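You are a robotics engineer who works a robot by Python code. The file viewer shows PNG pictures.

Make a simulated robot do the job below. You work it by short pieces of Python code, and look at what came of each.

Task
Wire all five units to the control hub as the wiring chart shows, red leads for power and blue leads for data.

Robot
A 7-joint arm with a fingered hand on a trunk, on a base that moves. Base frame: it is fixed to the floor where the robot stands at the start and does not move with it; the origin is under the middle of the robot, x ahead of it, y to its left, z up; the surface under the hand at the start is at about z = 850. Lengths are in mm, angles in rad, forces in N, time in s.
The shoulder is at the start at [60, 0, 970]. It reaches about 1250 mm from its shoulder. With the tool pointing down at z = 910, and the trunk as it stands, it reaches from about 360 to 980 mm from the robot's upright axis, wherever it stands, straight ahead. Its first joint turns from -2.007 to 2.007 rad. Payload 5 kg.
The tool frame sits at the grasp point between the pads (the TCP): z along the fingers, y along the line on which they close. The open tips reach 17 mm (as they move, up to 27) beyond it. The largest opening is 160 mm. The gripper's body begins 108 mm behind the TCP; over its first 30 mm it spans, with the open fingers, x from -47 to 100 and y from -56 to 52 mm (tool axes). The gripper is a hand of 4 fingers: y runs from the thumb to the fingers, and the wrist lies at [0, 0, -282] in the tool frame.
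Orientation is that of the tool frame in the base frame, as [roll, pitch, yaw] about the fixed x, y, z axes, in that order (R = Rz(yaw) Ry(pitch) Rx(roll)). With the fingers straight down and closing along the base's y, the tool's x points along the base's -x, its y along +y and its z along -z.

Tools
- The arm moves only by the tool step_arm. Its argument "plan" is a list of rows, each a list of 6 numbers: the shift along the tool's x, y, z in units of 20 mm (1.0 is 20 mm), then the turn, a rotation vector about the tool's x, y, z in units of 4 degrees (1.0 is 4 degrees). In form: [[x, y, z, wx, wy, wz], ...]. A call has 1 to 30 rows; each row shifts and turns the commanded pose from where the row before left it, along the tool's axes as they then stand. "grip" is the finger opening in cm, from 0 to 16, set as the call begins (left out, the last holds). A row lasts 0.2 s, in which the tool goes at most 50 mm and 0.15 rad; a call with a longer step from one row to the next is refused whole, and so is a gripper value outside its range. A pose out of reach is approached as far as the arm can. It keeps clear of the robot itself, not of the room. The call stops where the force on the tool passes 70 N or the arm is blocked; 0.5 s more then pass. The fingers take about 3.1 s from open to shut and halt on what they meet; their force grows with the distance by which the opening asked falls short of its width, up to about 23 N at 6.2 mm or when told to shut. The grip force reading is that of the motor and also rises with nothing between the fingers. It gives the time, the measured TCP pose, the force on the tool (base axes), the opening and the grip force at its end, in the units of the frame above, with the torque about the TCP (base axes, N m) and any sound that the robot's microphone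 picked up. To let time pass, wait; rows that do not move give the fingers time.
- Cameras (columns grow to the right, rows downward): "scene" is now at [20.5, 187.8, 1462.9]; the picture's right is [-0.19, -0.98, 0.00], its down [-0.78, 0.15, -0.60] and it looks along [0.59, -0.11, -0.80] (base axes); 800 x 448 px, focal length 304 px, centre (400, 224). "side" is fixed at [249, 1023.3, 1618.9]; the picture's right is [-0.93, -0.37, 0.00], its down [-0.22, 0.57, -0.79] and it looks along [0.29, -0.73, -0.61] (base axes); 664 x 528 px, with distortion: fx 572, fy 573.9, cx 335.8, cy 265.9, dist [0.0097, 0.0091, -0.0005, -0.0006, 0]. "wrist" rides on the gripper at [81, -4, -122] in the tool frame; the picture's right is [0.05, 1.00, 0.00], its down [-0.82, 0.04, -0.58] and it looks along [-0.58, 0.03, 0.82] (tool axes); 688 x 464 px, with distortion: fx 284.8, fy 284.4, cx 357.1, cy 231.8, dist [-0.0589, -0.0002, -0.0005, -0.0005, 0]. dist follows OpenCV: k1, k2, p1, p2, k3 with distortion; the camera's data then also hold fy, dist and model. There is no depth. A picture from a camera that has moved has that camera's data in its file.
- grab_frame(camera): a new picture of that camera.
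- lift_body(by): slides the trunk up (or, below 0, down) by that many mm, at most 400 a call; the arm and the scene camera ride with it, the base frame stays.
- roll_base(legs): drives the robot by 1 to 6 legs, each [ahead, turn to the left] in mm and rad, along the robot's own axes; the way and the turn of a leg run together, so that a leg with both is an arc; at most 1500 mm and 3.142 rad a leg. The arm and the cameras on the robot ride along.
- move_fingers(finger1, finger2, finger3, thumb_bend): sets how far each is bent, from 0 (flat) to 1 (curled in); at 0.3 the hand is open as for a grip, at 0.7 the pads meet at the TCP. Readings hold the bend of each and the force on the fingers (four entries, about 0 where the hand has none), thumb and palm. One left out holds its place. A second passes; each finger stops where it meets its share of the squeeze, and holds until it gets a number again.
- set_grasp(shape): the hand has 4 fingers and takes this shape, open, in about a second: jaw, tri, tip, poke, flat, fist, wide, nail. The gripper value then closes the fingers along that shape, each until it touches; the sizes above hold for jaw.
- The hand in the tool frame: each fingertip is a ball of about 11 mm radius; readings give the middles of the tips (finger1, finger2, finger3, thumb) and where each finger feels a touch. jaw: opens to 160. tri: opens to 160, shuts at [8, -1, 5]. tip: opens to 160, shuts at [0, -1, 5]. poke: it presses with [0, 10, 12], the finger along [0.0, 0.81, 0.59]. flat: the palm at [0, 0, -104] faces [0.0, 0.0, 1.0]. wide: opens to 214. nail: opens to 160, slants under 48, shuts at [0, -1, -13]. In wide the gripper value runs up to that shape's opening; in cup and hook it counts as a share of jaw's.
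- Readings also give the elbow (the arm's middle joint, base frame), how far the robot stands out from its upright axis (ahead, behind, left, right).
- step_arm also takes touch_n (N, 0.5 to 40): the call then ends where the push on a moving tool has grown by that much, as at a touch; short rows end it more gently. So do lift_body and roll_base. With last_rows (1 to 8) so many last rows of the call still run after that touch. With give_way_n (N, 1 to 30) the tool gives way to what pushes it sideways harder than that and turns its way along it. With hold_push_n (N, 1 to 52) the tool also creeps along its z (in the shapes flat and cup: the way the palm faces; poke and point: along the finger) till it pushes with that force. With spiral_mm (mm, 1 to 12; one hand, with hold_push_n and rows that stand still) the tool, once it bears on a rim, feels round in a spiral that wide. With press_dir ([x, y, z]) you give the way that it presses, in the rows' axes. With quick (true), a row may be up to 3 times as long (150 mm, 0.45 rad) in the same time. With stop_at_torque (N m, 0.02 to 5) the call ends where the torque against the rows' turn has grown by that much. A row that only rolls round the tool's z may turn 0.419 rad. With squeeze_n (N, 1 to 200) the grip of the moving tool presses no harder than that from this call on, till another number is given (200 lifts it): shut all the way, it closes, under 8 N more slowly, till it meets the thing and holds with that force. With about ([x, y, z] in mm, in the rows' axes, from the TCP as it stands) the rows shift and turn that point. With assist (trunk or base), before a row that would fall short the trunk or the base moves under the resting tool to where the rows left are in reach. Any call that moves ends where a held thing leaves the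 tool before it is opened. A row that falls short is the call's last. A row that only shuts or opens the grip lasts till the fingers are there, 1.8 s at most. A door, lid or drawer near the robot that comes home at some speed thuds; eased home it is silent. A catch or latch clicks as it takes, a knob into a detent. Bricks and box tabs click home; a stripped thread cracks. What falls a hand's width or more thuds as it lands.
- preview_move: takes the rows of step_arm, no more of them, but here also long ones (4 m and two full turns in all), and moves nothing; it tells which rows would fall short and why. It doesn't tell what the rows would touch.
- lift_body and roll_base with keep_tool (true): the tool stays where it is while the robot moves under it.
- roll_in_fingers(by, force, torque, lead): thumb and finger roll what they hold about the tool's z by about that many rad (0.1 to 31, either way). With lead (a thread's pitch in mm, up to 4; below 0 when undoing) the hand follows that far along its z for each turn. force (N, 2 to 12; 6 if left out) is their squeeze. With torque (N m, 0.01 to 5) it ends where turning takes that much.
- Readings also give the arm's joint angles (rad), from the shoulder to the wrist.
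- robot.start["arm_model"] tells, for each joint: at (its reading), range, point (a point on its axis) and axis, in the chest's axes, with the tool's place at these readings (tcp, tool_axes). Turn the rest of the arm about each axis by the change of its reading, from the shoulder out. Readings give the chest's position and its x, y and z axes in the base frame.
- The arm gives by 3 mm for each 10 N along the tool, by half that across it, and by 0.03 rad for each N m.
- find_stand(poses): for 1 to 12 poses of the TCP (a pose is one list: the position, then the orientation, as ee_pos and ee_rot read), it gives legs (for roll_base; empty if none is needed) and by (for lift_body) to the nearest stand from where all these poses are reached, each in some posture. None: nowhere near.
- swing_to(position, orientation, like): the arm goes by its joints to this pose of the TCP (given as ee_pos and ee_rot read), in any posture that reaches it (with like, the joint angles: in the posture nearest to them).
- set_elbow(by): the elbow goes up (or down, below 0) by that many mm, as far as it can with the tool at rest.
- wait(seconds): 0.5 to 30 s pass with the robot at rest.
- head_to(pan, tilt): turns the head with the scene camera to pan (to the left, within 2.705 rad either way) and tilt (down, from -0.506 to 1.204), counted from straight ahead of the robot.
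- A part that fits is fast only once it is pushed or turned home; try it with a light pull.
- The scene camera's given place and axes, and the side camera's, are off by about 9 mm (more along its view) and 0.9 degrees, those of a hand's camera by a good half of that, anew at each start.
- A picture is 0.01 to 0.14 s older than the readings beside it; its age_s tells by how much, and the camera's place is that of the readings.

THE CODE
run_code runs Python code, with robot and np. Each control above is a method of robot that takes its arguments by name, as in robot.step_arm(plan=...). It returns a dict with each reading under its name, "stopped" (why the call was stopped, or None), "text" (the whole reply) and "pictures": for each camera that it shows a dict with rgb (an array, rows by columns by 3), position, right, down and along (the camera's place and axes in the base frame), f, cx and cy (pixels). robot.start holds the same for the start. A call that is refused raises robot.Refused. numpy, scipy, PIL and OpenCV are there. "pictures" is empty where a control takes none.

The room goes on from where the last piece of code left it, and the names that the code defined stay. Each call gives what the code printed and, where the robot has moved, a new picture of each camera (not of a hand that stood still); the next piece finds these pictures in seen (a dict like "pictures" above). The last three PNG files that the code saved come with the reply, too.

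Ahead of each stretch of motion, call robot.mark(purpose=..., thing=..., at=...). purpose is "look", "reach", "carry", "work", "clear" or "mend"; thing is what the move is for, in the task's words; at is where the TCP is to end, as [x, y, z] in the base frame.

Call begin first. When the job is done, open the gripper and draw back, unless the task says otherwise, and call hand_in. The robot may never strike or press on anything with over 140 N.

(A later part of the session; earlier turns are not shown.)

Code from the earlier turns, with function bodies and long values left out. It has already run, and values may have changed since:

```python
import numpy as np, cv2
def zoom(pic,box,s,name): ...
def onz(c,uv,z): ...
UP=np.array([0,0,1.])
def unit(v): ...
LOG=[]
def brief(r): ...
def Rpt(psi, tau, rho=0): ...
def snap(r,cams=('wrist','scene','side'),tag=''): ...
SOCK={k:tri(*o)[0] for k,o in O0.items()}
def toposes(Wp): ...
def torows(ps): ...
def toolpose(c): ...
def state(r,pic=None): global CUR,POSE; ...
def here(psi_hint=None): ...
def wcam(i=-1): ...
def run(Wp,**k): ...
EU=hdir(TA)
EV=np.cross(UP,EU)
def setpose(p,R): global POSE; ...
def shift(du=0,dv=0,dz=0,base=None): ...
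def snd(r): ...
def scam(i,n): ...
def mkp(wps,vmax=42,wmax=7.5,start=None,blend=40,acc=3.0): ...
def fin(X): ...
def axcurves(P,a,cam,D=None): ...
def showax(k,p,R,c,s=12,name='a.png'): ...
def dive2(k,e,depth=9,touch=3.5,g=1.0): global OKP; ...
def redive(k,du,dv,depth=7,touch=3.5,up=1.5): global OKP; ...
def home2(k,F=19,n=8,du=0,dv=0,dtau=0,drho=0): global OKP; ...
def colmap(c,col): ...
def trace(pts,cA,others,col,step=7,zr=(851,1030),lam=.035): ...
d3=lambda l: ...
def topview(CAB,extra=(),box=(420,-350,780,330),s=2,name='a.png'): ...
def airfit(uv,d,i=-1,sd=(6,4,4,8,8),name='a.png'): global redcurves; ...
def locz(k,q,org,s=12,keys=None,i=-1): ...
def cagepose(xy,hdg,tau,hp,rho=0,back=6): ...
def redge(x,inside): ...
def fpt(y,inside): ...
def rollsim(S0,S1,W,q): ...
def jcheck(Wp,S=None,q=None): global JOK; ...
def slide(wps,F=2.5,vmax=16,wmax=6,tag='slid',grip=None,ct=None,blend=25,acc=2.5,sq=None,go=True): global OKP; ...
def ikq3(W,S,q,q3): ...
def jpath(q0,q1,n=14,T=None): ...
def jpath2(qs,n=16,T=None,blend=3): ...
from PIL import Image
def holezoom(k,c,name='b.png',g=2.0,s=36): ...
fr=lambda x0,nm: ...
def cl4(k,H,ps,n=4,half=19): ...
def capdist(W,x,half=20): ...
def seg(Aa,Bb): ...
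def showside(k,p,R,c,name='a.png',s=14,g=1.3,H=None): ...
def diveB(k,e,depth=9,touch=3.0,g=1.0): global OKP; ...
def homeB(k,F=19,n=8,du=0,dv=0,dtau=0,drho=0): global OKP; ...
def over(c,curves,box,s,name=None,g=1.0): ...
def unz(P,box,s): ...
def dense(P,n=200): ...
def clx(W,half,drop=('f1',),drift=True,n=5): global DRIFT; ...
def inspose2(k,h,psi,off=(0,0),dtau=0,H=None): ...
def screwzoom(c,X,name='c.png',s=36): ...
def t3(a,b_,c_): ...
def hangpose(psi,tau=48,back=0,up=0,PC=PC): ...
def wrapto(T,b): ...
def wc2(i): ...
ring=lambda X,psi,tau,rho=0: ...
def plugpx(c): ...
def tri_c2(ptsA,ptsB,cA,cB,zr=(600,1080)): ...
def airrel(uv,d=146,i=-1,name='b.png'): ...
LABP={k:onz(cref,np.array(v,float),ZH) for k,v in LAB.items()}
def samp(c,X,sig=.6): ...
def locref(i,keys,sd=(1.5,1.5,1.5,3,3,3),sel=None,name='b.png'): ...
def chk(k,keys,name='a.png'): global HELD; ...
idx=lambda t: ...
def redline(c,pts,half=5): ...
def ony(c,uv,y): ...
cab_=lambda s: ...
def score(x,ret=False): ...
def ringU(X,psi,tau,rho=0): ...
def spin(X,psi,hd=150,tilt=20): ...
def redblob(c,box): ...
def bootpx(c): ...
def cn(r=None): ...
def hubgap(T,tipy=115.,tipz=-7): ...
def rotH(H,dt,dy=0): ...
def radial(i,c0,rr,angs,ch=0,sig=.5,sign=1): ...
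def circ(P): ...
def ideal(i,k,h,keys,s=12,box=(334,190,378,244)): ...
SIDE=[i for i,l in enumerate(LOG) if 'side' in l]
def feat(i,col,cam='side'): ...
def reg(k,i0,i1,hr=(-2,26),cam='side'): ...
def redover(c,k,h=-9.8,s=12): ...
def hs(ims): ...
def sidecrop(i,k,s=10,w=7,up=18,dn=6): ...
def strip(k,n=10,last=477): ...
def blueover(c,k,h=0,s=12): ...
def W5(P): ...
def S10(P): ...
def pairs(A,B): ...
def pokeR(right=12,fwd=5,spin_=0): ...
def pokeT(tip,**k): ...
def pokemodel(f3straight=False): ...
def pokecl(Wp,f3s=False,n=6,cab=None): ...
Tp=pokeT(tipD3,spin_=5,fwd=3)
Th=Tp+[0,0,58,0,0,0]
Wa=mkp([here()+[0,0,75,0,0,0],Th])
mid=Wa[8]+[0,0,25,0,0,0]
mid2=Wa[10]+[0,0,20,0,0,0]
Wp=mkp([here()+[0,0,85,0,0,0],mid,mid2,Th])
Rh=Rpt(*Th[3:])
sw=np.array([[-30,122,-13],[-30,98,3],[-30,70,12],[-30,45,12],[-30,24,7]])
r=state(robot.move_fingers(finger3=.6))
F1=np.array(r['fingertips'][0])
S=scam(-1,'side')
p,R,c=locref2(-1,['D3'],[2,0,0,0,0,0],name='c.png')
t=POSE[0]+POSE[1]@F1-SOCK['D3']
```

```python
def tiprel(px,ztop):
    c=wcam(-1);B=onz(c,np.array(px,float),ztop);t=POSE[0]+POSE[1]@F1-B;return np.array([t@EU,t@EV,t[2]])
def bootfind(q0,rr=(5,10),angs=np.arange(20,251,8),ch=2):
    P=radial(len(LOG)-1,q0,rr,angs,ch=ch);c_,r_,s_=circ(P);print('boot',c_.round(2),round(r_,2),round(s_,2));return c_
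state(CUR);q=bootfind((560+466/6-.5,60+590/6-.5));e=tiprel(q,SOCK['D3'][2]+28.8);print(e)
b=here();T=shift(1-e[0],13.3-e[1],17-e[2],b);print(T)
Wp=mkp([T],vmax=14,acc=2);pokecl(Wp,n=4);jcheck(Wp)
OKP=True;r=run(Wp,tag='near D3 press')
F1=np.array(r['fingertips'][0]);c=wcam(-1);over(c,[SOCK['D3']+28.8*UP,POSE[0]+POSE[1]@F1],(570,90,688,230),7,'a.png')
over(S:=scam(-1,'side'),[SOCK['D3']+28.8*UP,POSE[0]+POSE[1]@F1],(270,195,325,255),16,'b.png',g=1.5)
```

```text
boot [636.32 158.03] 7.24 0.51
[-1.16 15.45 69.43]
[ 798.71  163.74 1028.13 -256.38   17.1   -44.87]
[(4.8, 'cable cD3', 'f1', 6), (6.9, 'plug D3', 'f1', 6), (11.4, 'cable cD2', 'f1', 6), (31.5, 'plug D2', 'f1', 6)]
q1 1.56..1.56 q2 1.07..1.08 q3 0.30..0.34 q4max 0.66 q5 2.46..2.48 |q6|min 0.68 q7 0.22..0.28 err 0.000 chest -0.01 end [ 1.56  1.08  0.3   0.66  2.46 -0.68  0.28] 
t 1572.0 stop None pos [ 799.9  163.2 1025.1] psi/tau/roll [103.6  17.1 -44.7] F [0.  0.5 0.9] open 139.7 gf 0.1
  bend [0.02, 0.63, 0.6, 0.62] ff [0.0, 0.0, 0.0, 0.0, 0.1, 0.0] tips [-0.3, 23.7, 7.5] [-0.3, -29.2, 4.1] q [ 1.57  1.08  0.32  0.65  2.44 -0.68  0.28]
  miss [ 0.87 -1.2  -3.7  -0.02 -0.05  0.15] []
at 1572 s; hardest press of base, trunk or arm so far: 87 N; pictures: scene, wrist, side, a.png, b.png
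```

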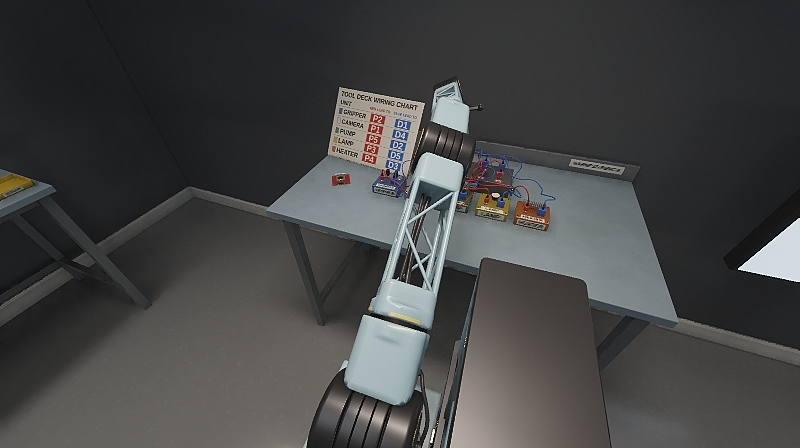

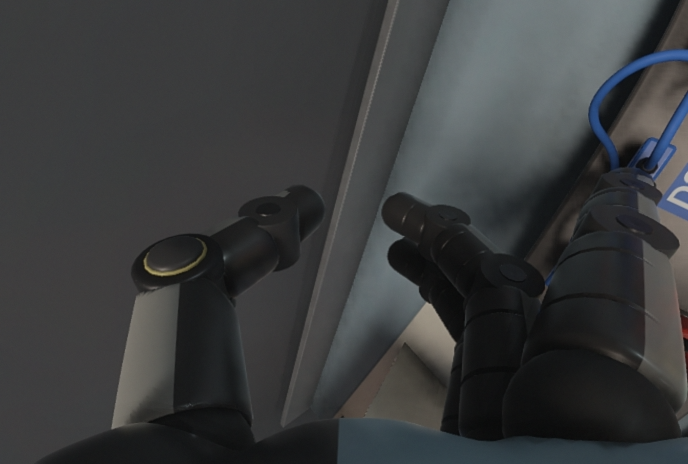

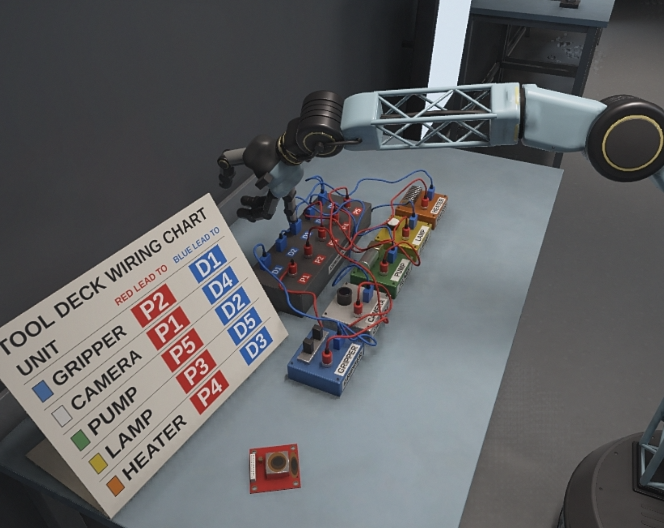

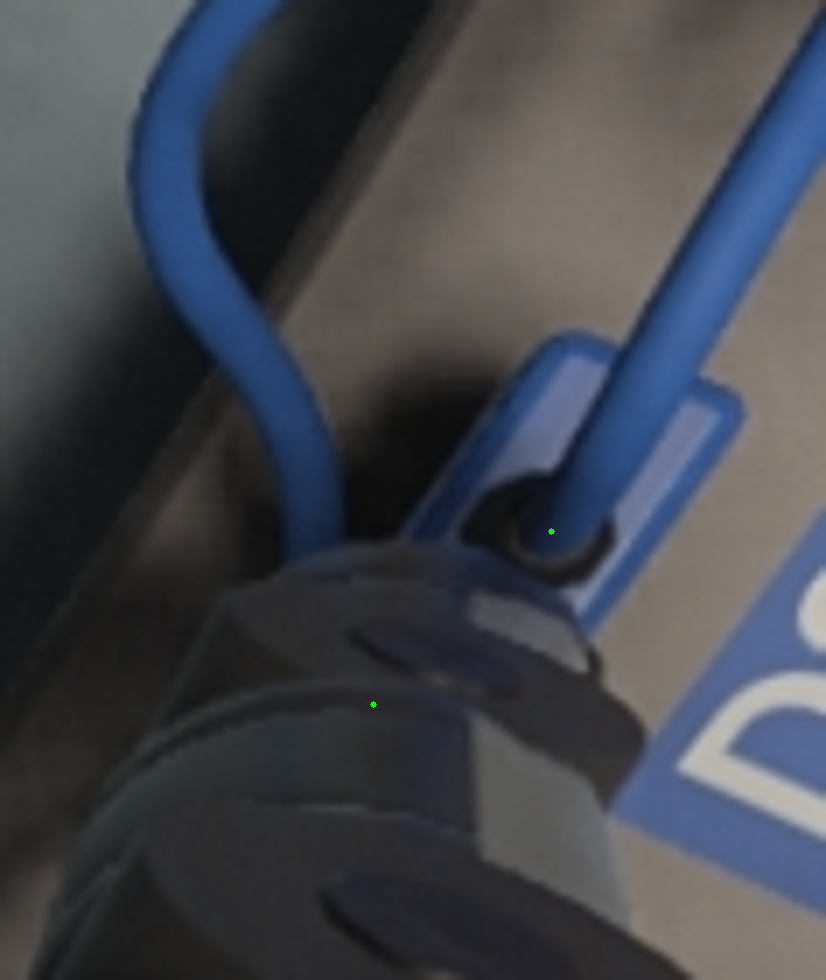

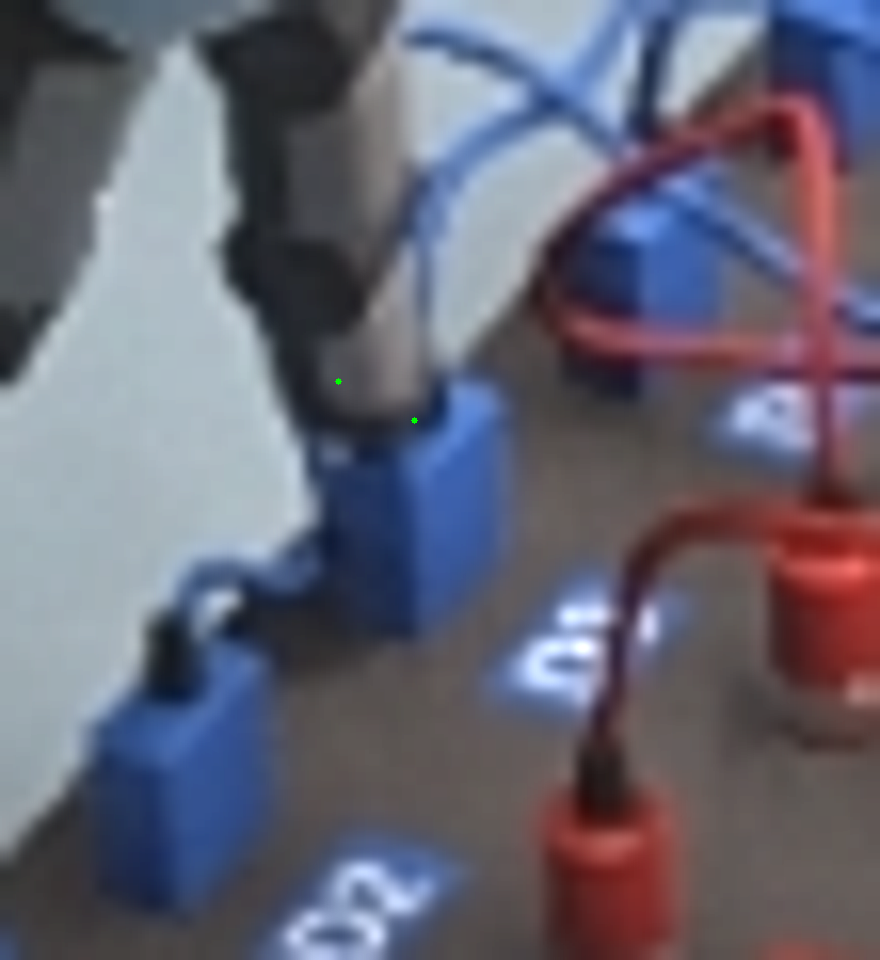

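```python
e=tiprel((646.2,165.2),SOCK['D3'][2]+28.8);print(e)
def press1(F,dirw,n=8,du=0,dv=0,tag='press'):
    global OKP
    b=here();OKP=True;p0=np.array(CUR['ee_pos'])
    W=np.array([shift(f*du,f*dv,0,b) for f in [0,.6]+[1]*(n-1)])
    r=run(W,pics=False,hold_push_n=F,press_dir=(POSE[1].T@unit(dirw)).tolist(),quiet=True);d=np.array(r['ee_pos'])-p0
    print(r['stopped'],'F',r['force'],'moved',np.round([d@EU,d@EV,d[2]],1),'f1',r['fingertips'][0],r['finger forces'],'touch',r.get('touch'),snd(r))
    snap(r,tag=tag);return r
robot.mark(purpose='mend',thing="press the heater's blue plug home in D3",at=(here()[:3]-[0,0,4]).round().tolist())
r=press1(14,-UP-.12*EV,n=7,du=float(np.clip(.5-e[0],-1,1)),dv=0,tag='press D3')
c=wcam(-1);over(c,[SOCK['D3']+28.8*UP],(570,90,688,230),7,'a.png')
over(scam(-1,'side'),[SOCK['D3']+28.8*UP],(270,195,325,255),16,'b.png',g=1.5)
```

```text
[ 2.61 13.45 13.55]
None F [1.5, 5.6, 10.1] moved [ -2.9  -0.4 -10.5] f1 [30.3, 126.0, -16.1] [11.5, 0.0, 0.0, 0.1, 0.1, 0.0] touch [[31.8, 130.0, -10.9], None, None, None] []
at 1574 s; hardest press of base, trunk or arm so far: 87 N; pictures: scene, wrist, side, a.png, b.png
```

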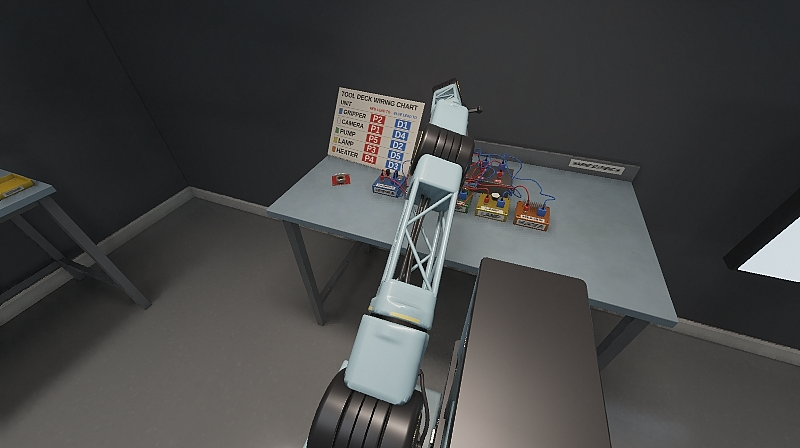

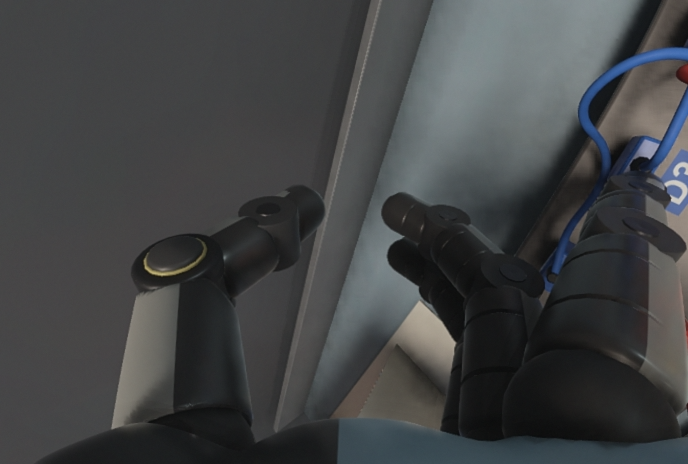

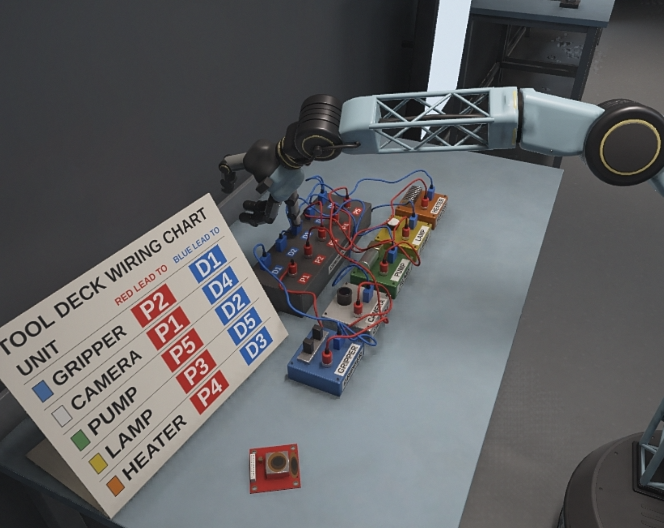

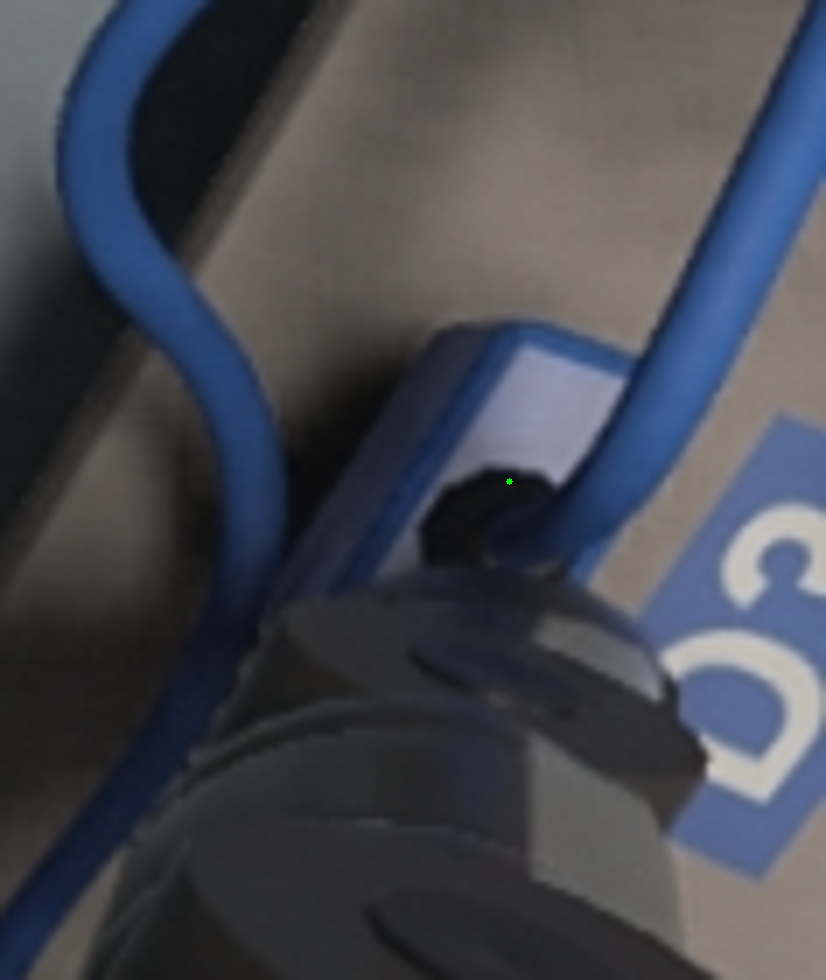

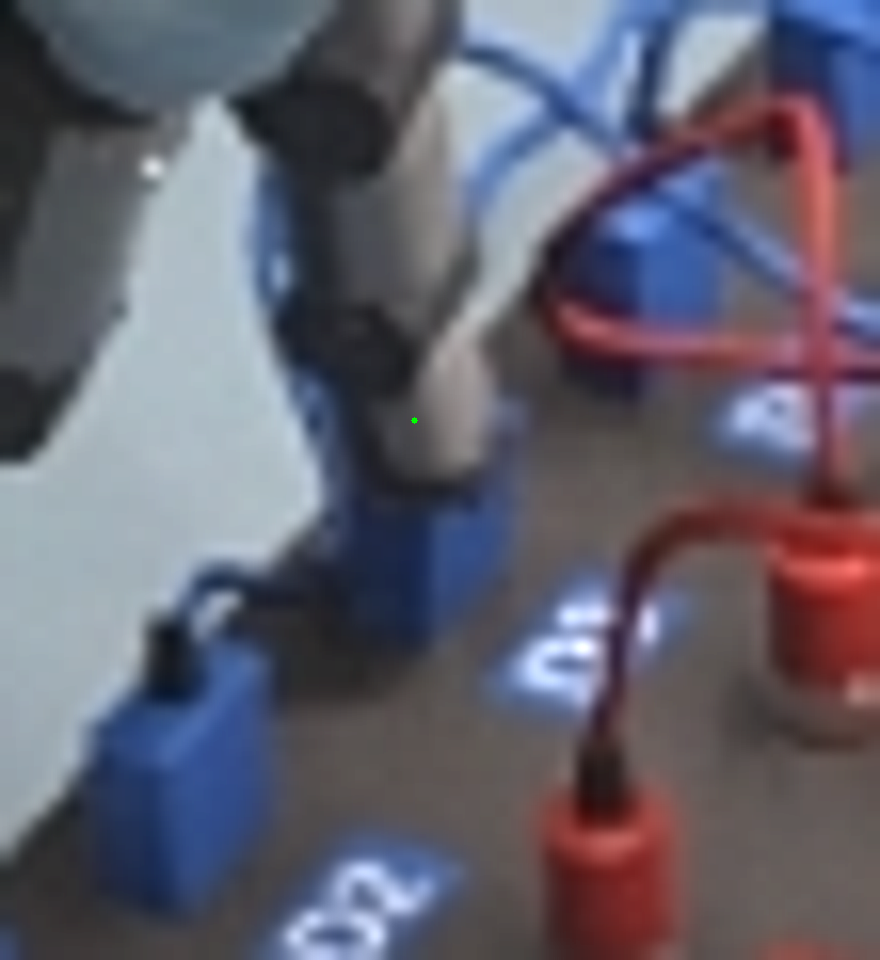

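```python
def crop(i,box,s=22):
    a=LOG[i]['side']['rgb'][box[1]:box[3],box[0]:box[2]].astype(float);a=np.clip((a/255)**.7*330-10,0,255).astype(np.uint8)
    im=np.array(Image.fromarray(a).resize((a.shape[1]*s,a.shape[0]*s),Image.BICUBIC)).copy();cv2.putText(im,str(i),(2,14),0,.5,(255,255,0),1)
    for y in range(0,im.shape[0],s*2): im[y,::6]=255
    return im
print([(i,LOG[i]['tag']) for i in SIDE if 120<i<135 or 215<i<245])
Image.fromarray(np.hstack([crop(i,(288,216,305,240),18) for i in(127,221,477,len(LOG)-2,len(LOG)-1)])).save('a.png')
def botedge(i,xs=(293,294,295,296),y0=230,y1=240):
    a=LOG[i]['side']['rgb'].astype(float)+4;f=(a[...,2]-a[...,0])/a.sum(2);o=[]
    for x in xs:
        v=f[y0:y1,x];hi=v[:2].mean();lo=v[-3:].mean();o.append(y0-.5+np.clip((v-lo)/(hi-lo),0,1).sum())
    return np.round(o,2),round(np.mean(o),2)
for i in [127,128,130,221,222,224,230,259,339,477,len(LOG)-3,len(LOG)-2,len(LOG)-1]:
    if 'side' in LOG[i]: print(i,botedge(i))
```

```text
[(123, 'hover D3'), (124, 'in D3'), (126, 'clear D3'), (127, 'hover'), (216, 'hover D3'), (217, 'in D3'), (220, 'clear D3'), (221, 'up'), (222, 'rolled'), (223, 'hover'), (224, 'by plug'), (227, 'over rest'), (231, 'high'), (232, 'rolled'), (233, 'hover D2'), (234, 'in D2'), (238, 'clear D2'), (239, 'up'), (240, 'rolled'), (241, 'hover'), (244, 'over rest')]
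127 (array([234.52, 234.7 , 234.97, 234.56]), np.float64(234.69))
221 (array([234.58, 234.85, 235.  , 234.75]), np.float64(234.8))
222 (array([234.38, 234.54, 234.94, 234.68]), np.float64(234.64))
224 (array([234.48, 234.64, 234.94, 234.63]), np.float64(234.67))
259 (array([233.98, 234.22, 234.38, 234.16]), np.float64(234.19))
339 (array([233.98, 234.1 , 234.32, 234.01]), np.float64(234.1))
477 (array([233.95, 234.04, 234.38, 234.1 ]), np.float64(234.12))
490 (array([233.93, 233.97, 234.21, 234.05]), np.float64(234.04))
491 (array([233.96, 233.99, 234.22, 233.98]), np.float64(234.04))
492 (array([234.33, 234.41, 234.76, 234.46]), np.float64(234.49))
at 1574 s; hardest press of base, trunk or arm so far: 87 N; pictures: a.png
```

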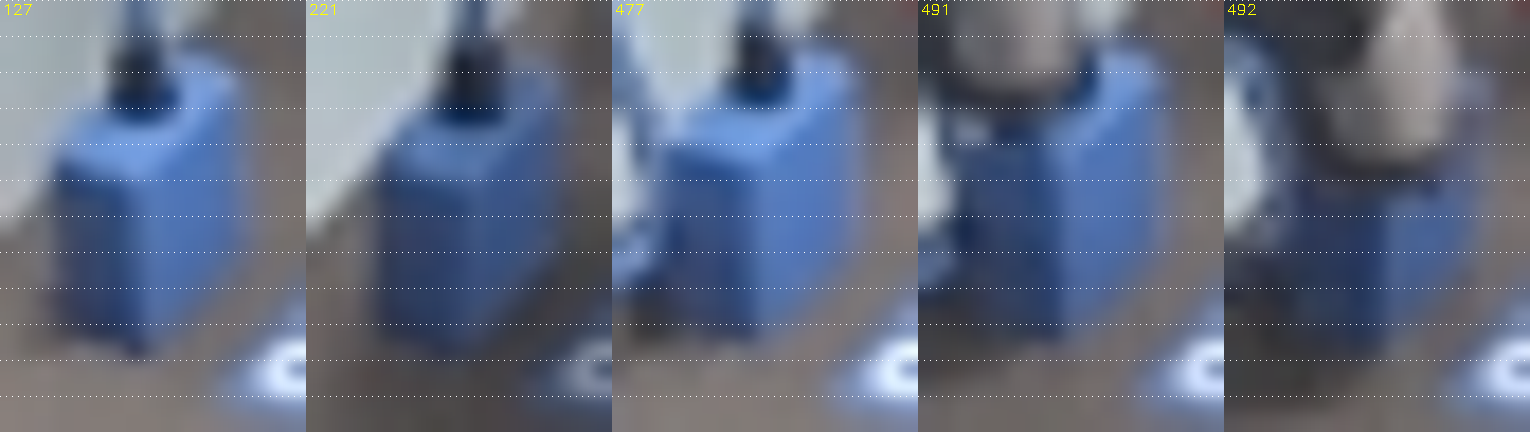

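```python
r=press1(17,-UP-.05*EV+.1*EU,n=7,du=3.5,dv=0,tag='press D3')
print(botedge(len(LOG)-1))
c=wcam(-1);over(c,[SOCK['D3']+27.8*UP],(570,90,688,230),7,'a.png')
Image.fromarray(np.hstack([crop(i,(288,216,305,240),18) for i in(127,221,477,len(LOG)-2,len(LOG)-1)])).save('b.png')
```

```text
None F [3.0, 5.4, 17.1] moved [ 1.1  1.1 -1.6] f1 [29.9, 127.0, -16.9] [18.1, 0.0, 0.0, 0.0, 0.1, 0.0] touch [[30.6, 130.5, -11.9], None, None, None] []
(array([234.41, 234.77, 234.82, 234.5 ]), np.float64(234.63))
at 1576 s; hardest press of base, trunk or arm so far: 87 N; pictures: scene, wrist, side, a.png, b.png
```

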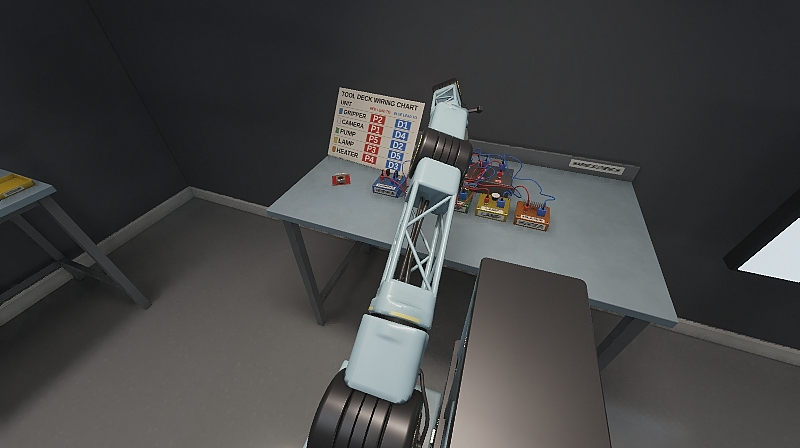

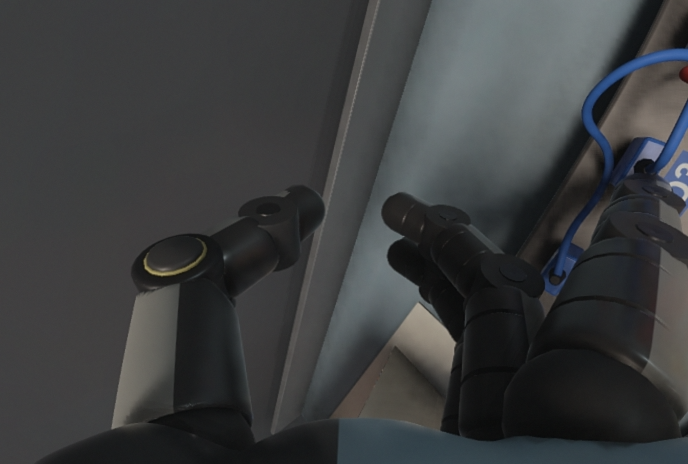

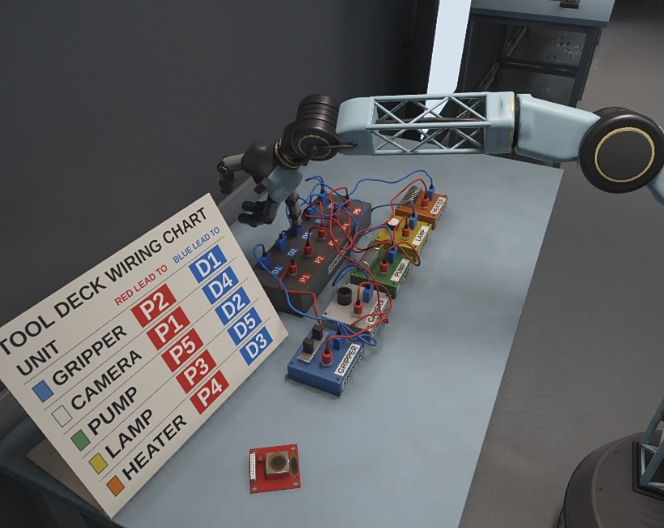

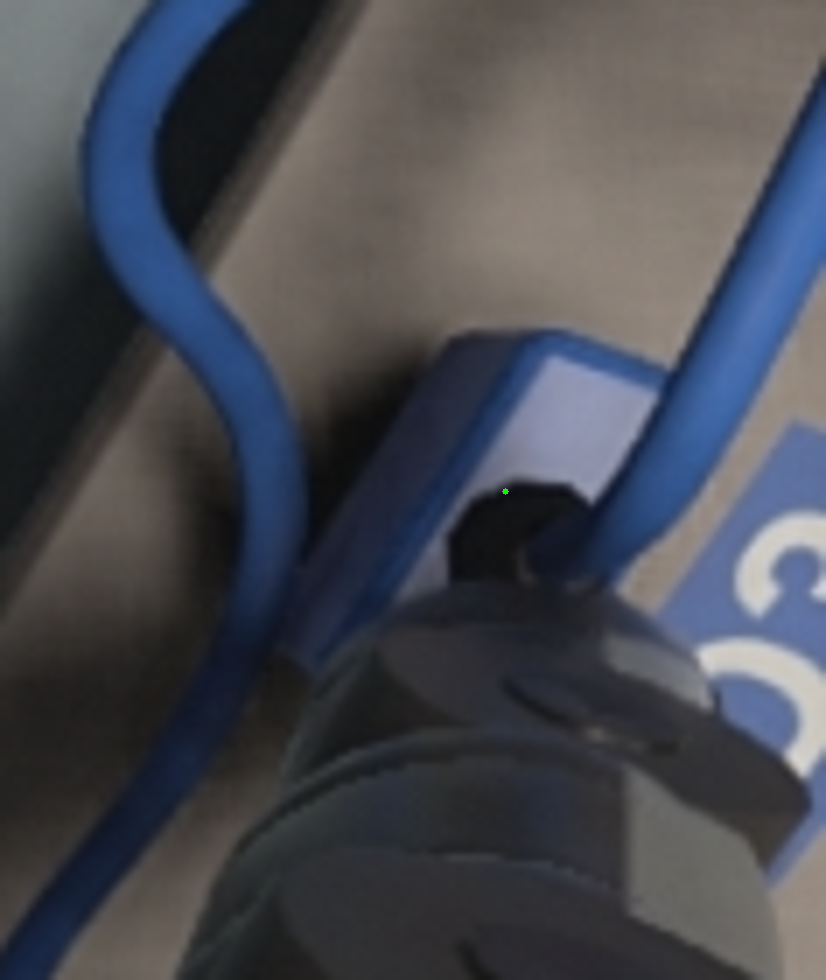

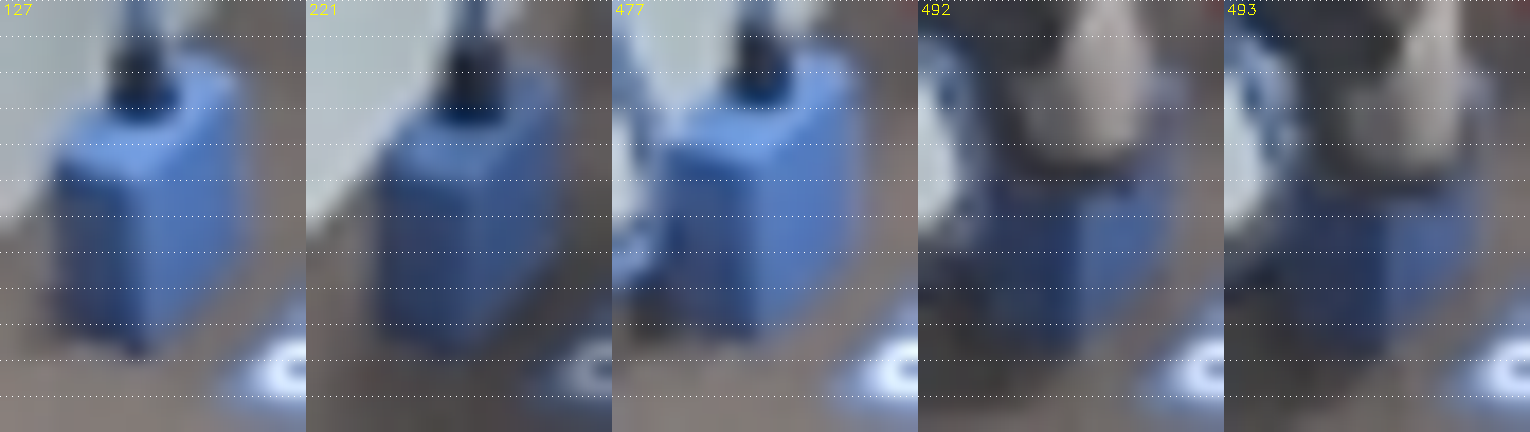

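```python
b=here();T=shift(2,6,66,b)
robot.mark(purpose='clear',thing="heater's blue lead",at=T[:3].round().tolist())
W=np.array([b,shift(.8,0,3,b),shift(1.5,.5,8,b),shift(2,2,18,b),shift(2,4,34,b),shift(2,5,50,b),shift(2,6,61,b),T]);OKP=True
r=run(W,tag='clear D3 press');print(r['fingertips'][0],botedge(len(LOG)-1))
Image.fromarray(np.hstack([crop(i,(288,216,305,240),18) for i in(127,221,477,len(LOG)-1)])).save('a.png')
print([(i,LOG[i]['tag']) for i in SIDE if 114<i<124])
Image.fromarray(np.hstack([crop(i,(296,203,312,226),18) for i in(116,127,169,253,len(LOG)-1)])).save('b.png')
zoom(LOG[-1]['wrist'],(560,30,688,230),6,'c.png')
```

```text
t 1577.5 stop None pos [ 800.8  164.5 1069.7] psi/tau/roll [103.6  17.1 -44.8] F [-0.3 -0.7 -0.5] open 144.3 gf 0.0
  bend [0.0, 0.63, 0.6, 0.62] ff [0.0, 0.1, 0.1, 0.0, 0.0, 0.0] tips [-0.3, 23.7, 7.5] [-0.3, -29.2, 4.1] q [ 1.56  1.1   0.37  0.53  2.45 -0.78  0.22]
  miss [  1.78  -5.26 -10.4    0.42  -0.06  -2.28] []
[30.1, 126.3, -15.4] (array([234.  , 234.28, 234.35, 234.33]), np.float64(234.24))
[(115, 'clear D4'), (116, 'rolled'), (117, 'hover'), (120, 'over rest'), (123, 'hover D3')]
at 1577 s; hardest press of base, trunk or arm so far: 87 N; pictures: scene, wrist, side, a.png, b.png, c.png
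```

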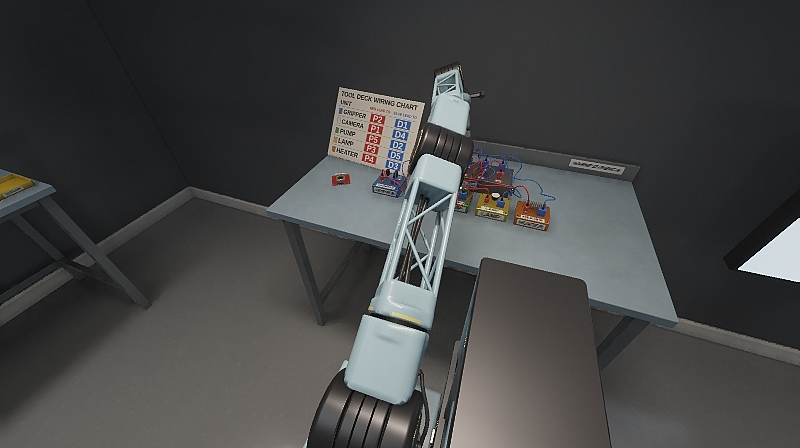

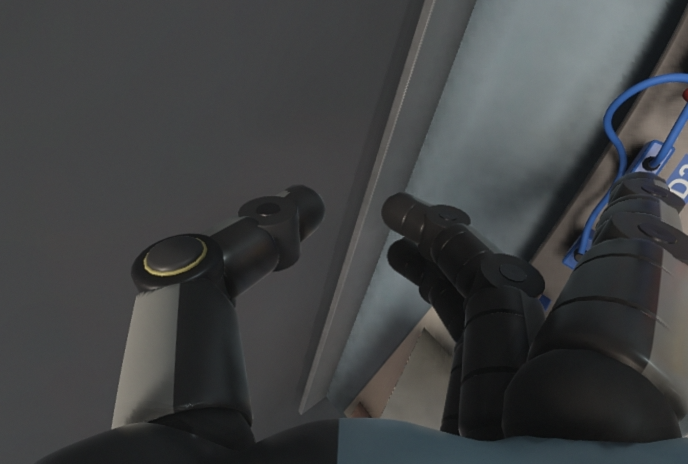

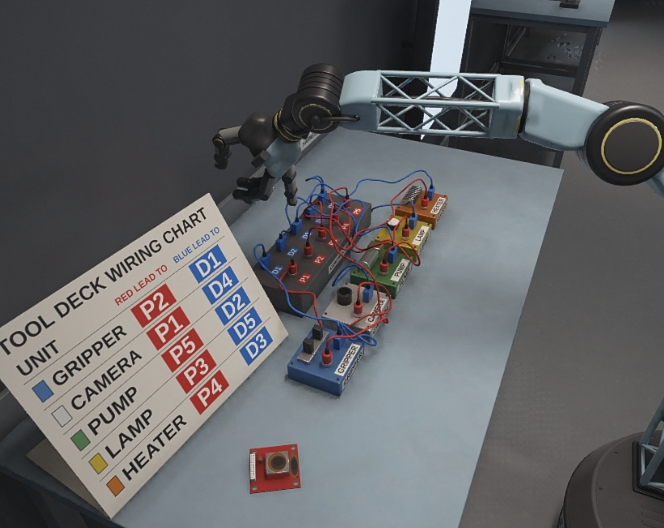

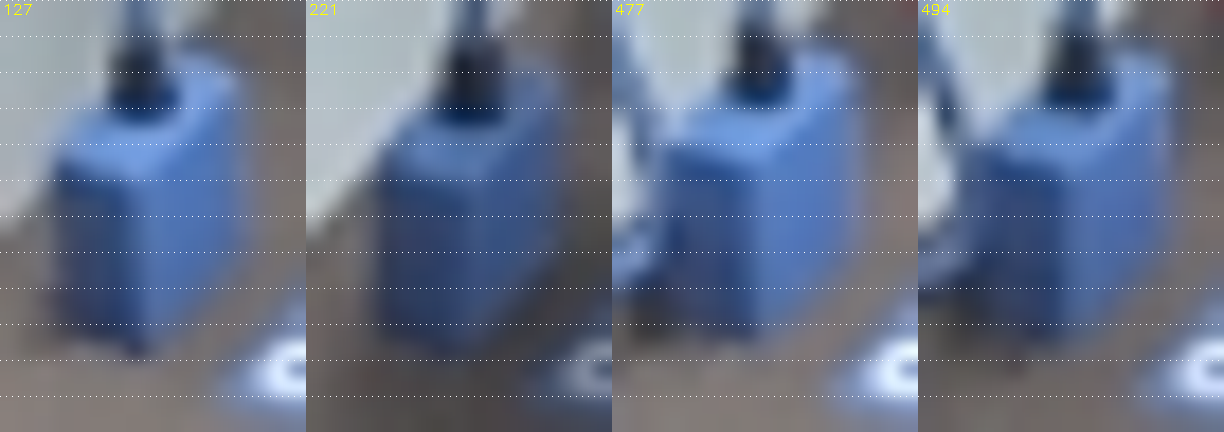

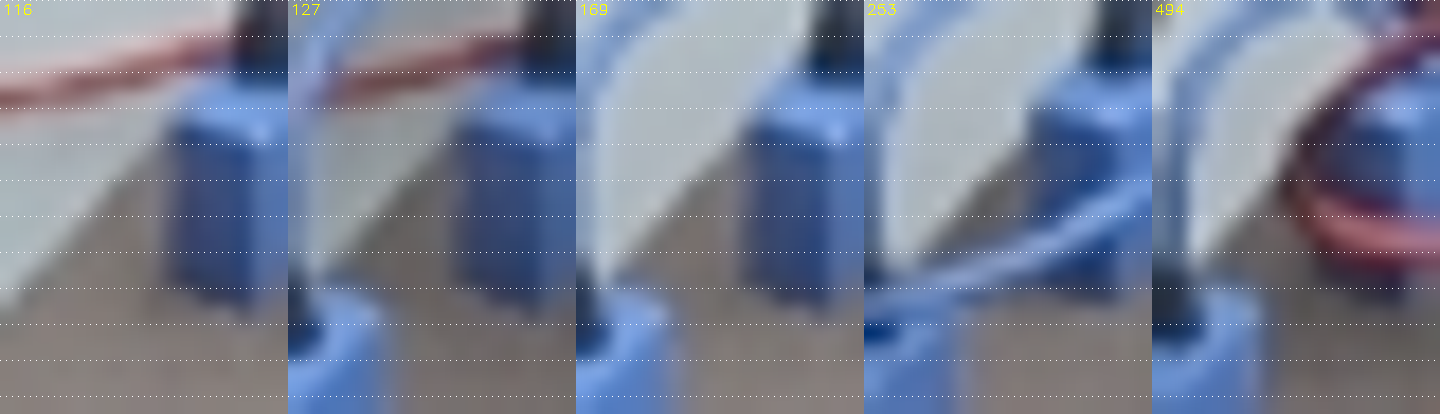

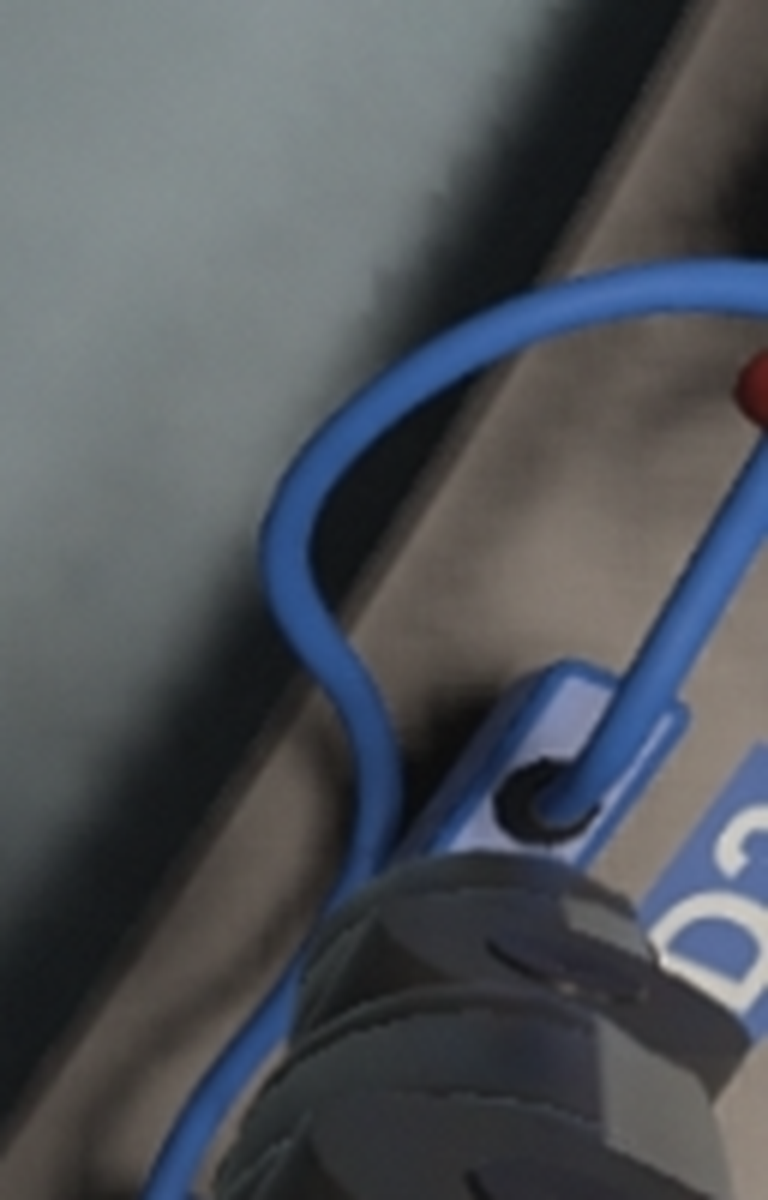

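```python
def tiprel2(i,px,ztop):
    c=wcam(i);p_,R_=toolpose(LOG[i]['wrist']);B=onz(c,np.array(px,float),ztop);r_=LOG[i]['r'];t=p_+R_@np.array(r_['fingertips'][0])-B
    o=[np.round([t@EU,t@EV,t[2]],1)]
    if r_.get('touch') and r_['touch'][0]: t=p_+R_@np.array(r_['touch'][0])-B;o.append(np.round([t@EU,t@EV,t[2]],1))
    return o
zt=SOCK['D3'][2]+28.8
print(tiprel2(491,(646.2,165.2),zt));print(tiprel2(492,(570+492/7-.5,90+535/7-.5),zt));print(tiprel2(493,(570+520/7-.5,90+552/7-.5),zt));print(tiprel2(494,(560+540/6-.5,30+802/6-.5),zt))
print(here(),CUR['ee_pos'])
def botx(i):
    a=LOG[i]['side']['rgb'].astype(float)+4;f=(a[...,2]-a[...,0])/a.sum(2);o=[]
    for x in (297,298,299,300):
        y1=238-(x-297);y0=y1-9;v=f[y0:y1,x];hi=v[:2].mean();lo=v[-2:].mean();o.append(y0-.5+np.clip((v-lo)/(hi-lo),0,1).sum())
    return np.round(o,2),round(np.mean(o),2)
for i in (127,222,224,339,477,491,492,493,494): print(i,botx(i),botedge(i)[1])
```

```text
[array([ 2.6, 13.4, 13.5])]
[array([-4.6, 11. ,  6.4]), array([-3.6,  8.2,  0.4])]
[array([-3.9, 11. ,  6.1]), array([-2.8,  9.1,  0.3])]
[array([ 1. , 14.3, 56.8])]
[ 803.29  164.39 1069.29 -256.45   17.1   -44.82] [800.8, 164.5, 1069.7]
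127 (array([233.81, 232.88, 231.78, 230.94]), np.float64(232.35)) 234.69
222 (array([234.05, 233.04, 231.86, 230.85]), np.float64(232.45)) 234.64
224 (array([234.05, 232.92, 231.87, 230.83]), np.float64(232.42)) 234.67
339 (array([233.38, 232.49, 231.47, 230.62]), np.float64(231.99)) 234.1
477 (array([233.47, 232.49, 231.54, 230.74]), np.float64(232.06)) 234.12
491 (array([233.34, 232.53, 231.45, 230.64]), np.float64(231.99)) 234.04
492 (array([233.88, 233.05, 232.11, 231.37]), np.float64(232.6)) 234.49
493 (array([233.94, 233.13, 232.42, 231.54]), np.float64(232.76)) 234.63
494 (array([233.8 , 232.77, 231.6 , 230.69]), np.float64(232.21)) 234.24
at 1577 s; hardest press of base, trunk or arm so far: 87 N; pictures: none, as the robot has not moved
```

```python
state(CUR);F1=np.array(CUR['fingertips'][0]);e=tiprel((560+540/6-.5,30+802/6-.5),zt);print(e)
b=here();T=shift(2.0-e[0],13.0-e[1],17.5-e[2],b)
robot.mark(purpose='mend',thing="press the heater's blue plug home in D3",at=(T[:3]-[0,0,10]).round().tolist())
Wp=mkp([T],vmax=13,acc=2);OKP=True;r=run(Wp,tag='near D3 press')
F1=np.array(r['fingertips'][0]);c=wcam(-1);over(c,[SOCK['D3']+28.8*UP,POSE[0]+POSE[1]@F1],(570,90,688,230),7,'a.png')
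over(S:=scam(-1,'side'),[SOCK['D3']+28.8*UP,POSE[0]+POSE[1]@F1],(270,195,325,255),16,'b.png',g=1.5)
```

```text
[ 1.03 14.26 56.83]
t 1578.9 stop None pos [ 803.8  162.1 1030.4] psi/tau/roll [103.7  17.2 -44.7] F [ 0.6 -0.2 -0.7] open 144.3 gf 0.1
  bend [0.0, 0.63, 0.6, 0.62] ff [0.0, 0.0, 0.1, 0.1, 0.1, 0.0] tips [-0.3, 23.7, 7.5] [-0.3, -29.2, 4.1] q [ 1.57  1.1   0.35  0.61  2.42 -0.71  0.27]
  miss [ 1.15 -1.46  1.23  0.06  0.02  0.06] []
at 1579 s; hardest press of base, trunk or arm so far: 87 N; pictures: scene, wrist, side, a.png, b.png
```

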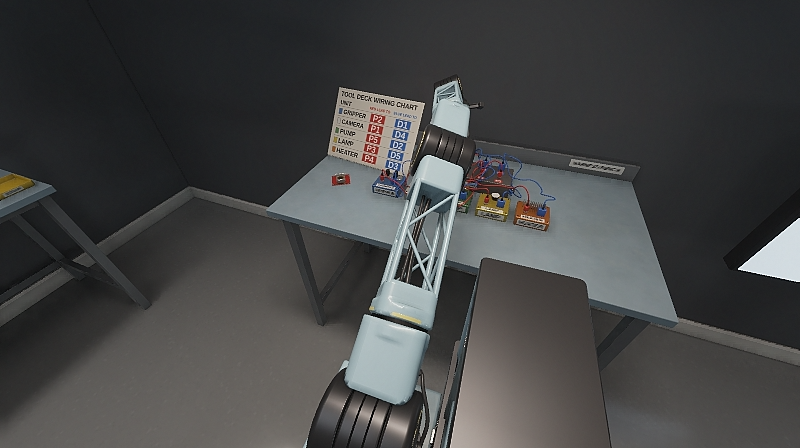

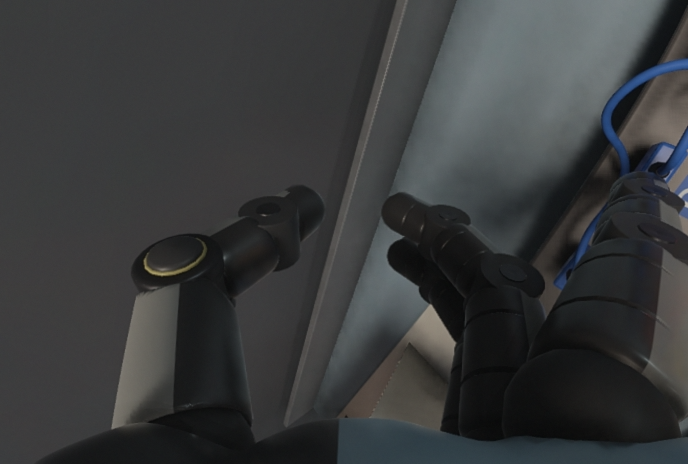

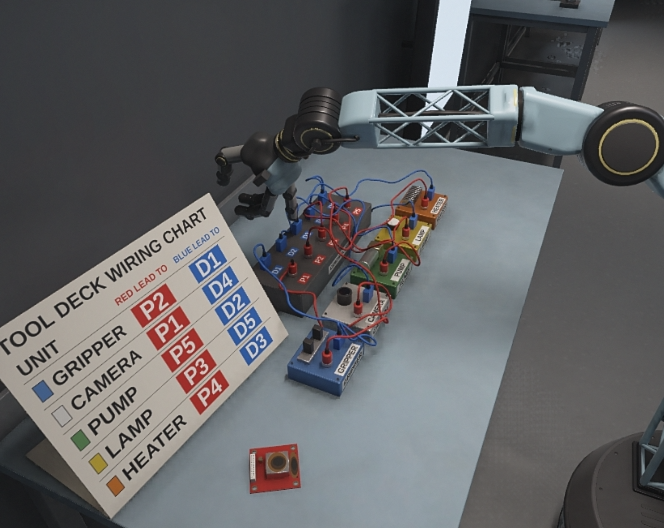

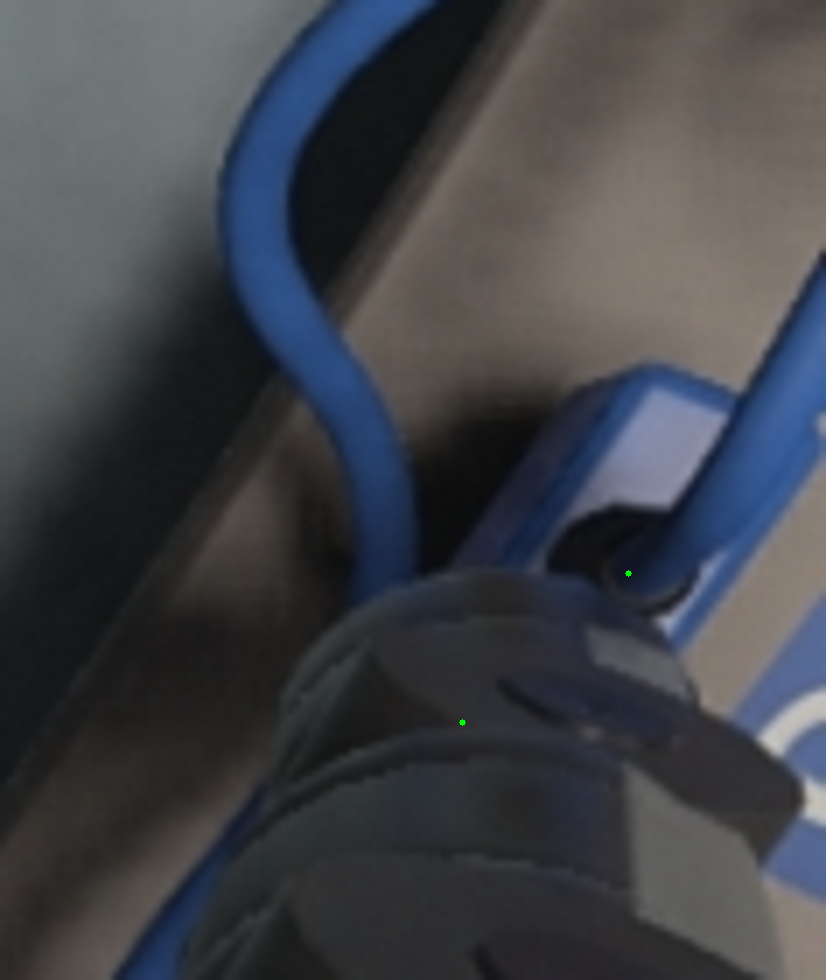

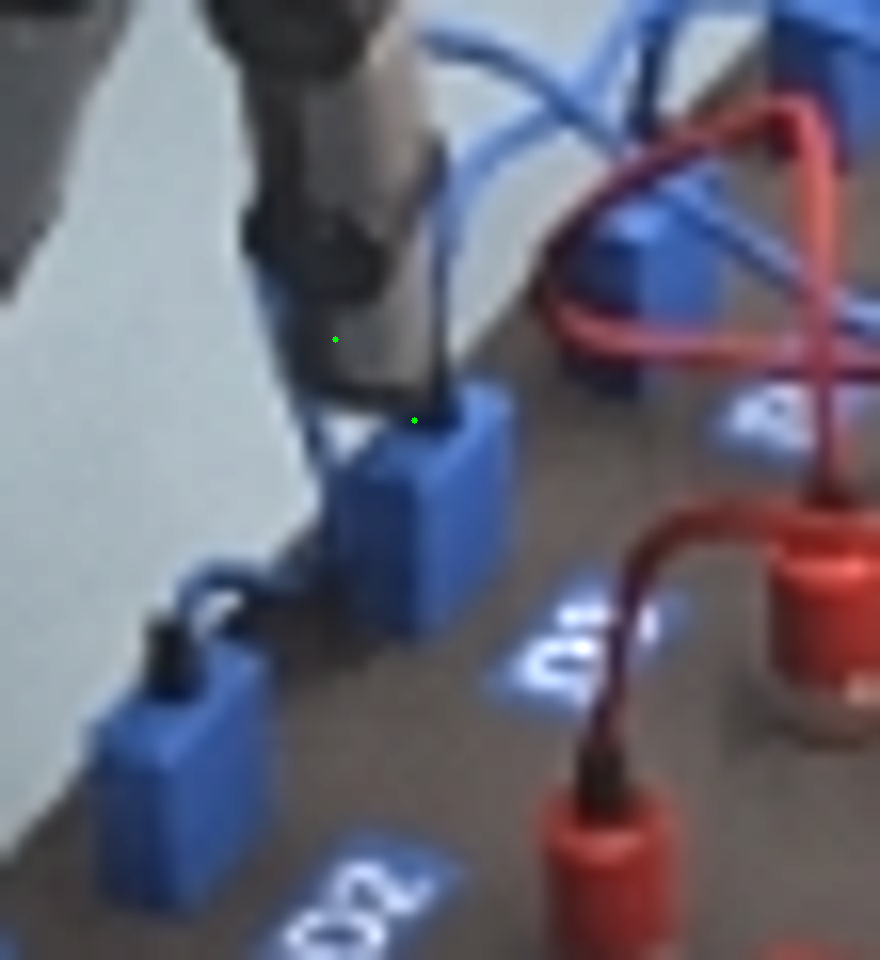

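```python
e=tiprel((570+618/7-.5,90+565/7-.5),zt);print(e)
r=press1(6,-UP,n=8,du=float(np.clip(2-e[0],-1,1))*.5,dv=0,tag='press D3')
print(botedge(len(LOG)-1)[1],botx(len(LOG)-1))
c=wcam(-1);over(c,[SOCK['D3']+28.8*UP],(570,90,688,230),7,'a.png')
Image.fromarray(np.hstack([crop(i,(288,216,305,240),18) for i in(127,477,494,len(LOG)-1)])).save('b.png')
```

```text
[ 3.51 12.26 18.84]
None F [2.1, 1.3, 4.6] moved [ -2.8   1.3 -10.8] f1 [28.5, 127.1, -16.3] [5.4, 0.1, 0.0, 0.0, 0.0, 0.0] touch [[30.3, 136.6, -14.6], None, None, None] []
234.57 (array([233.9 , 232.92, 231.87, 230.79]), np.float64(232.37))
at 1581 s; hardest press of base, trunk or arm so far: 87 N; pictures: scene, wrist, side, a.png, b.png
```

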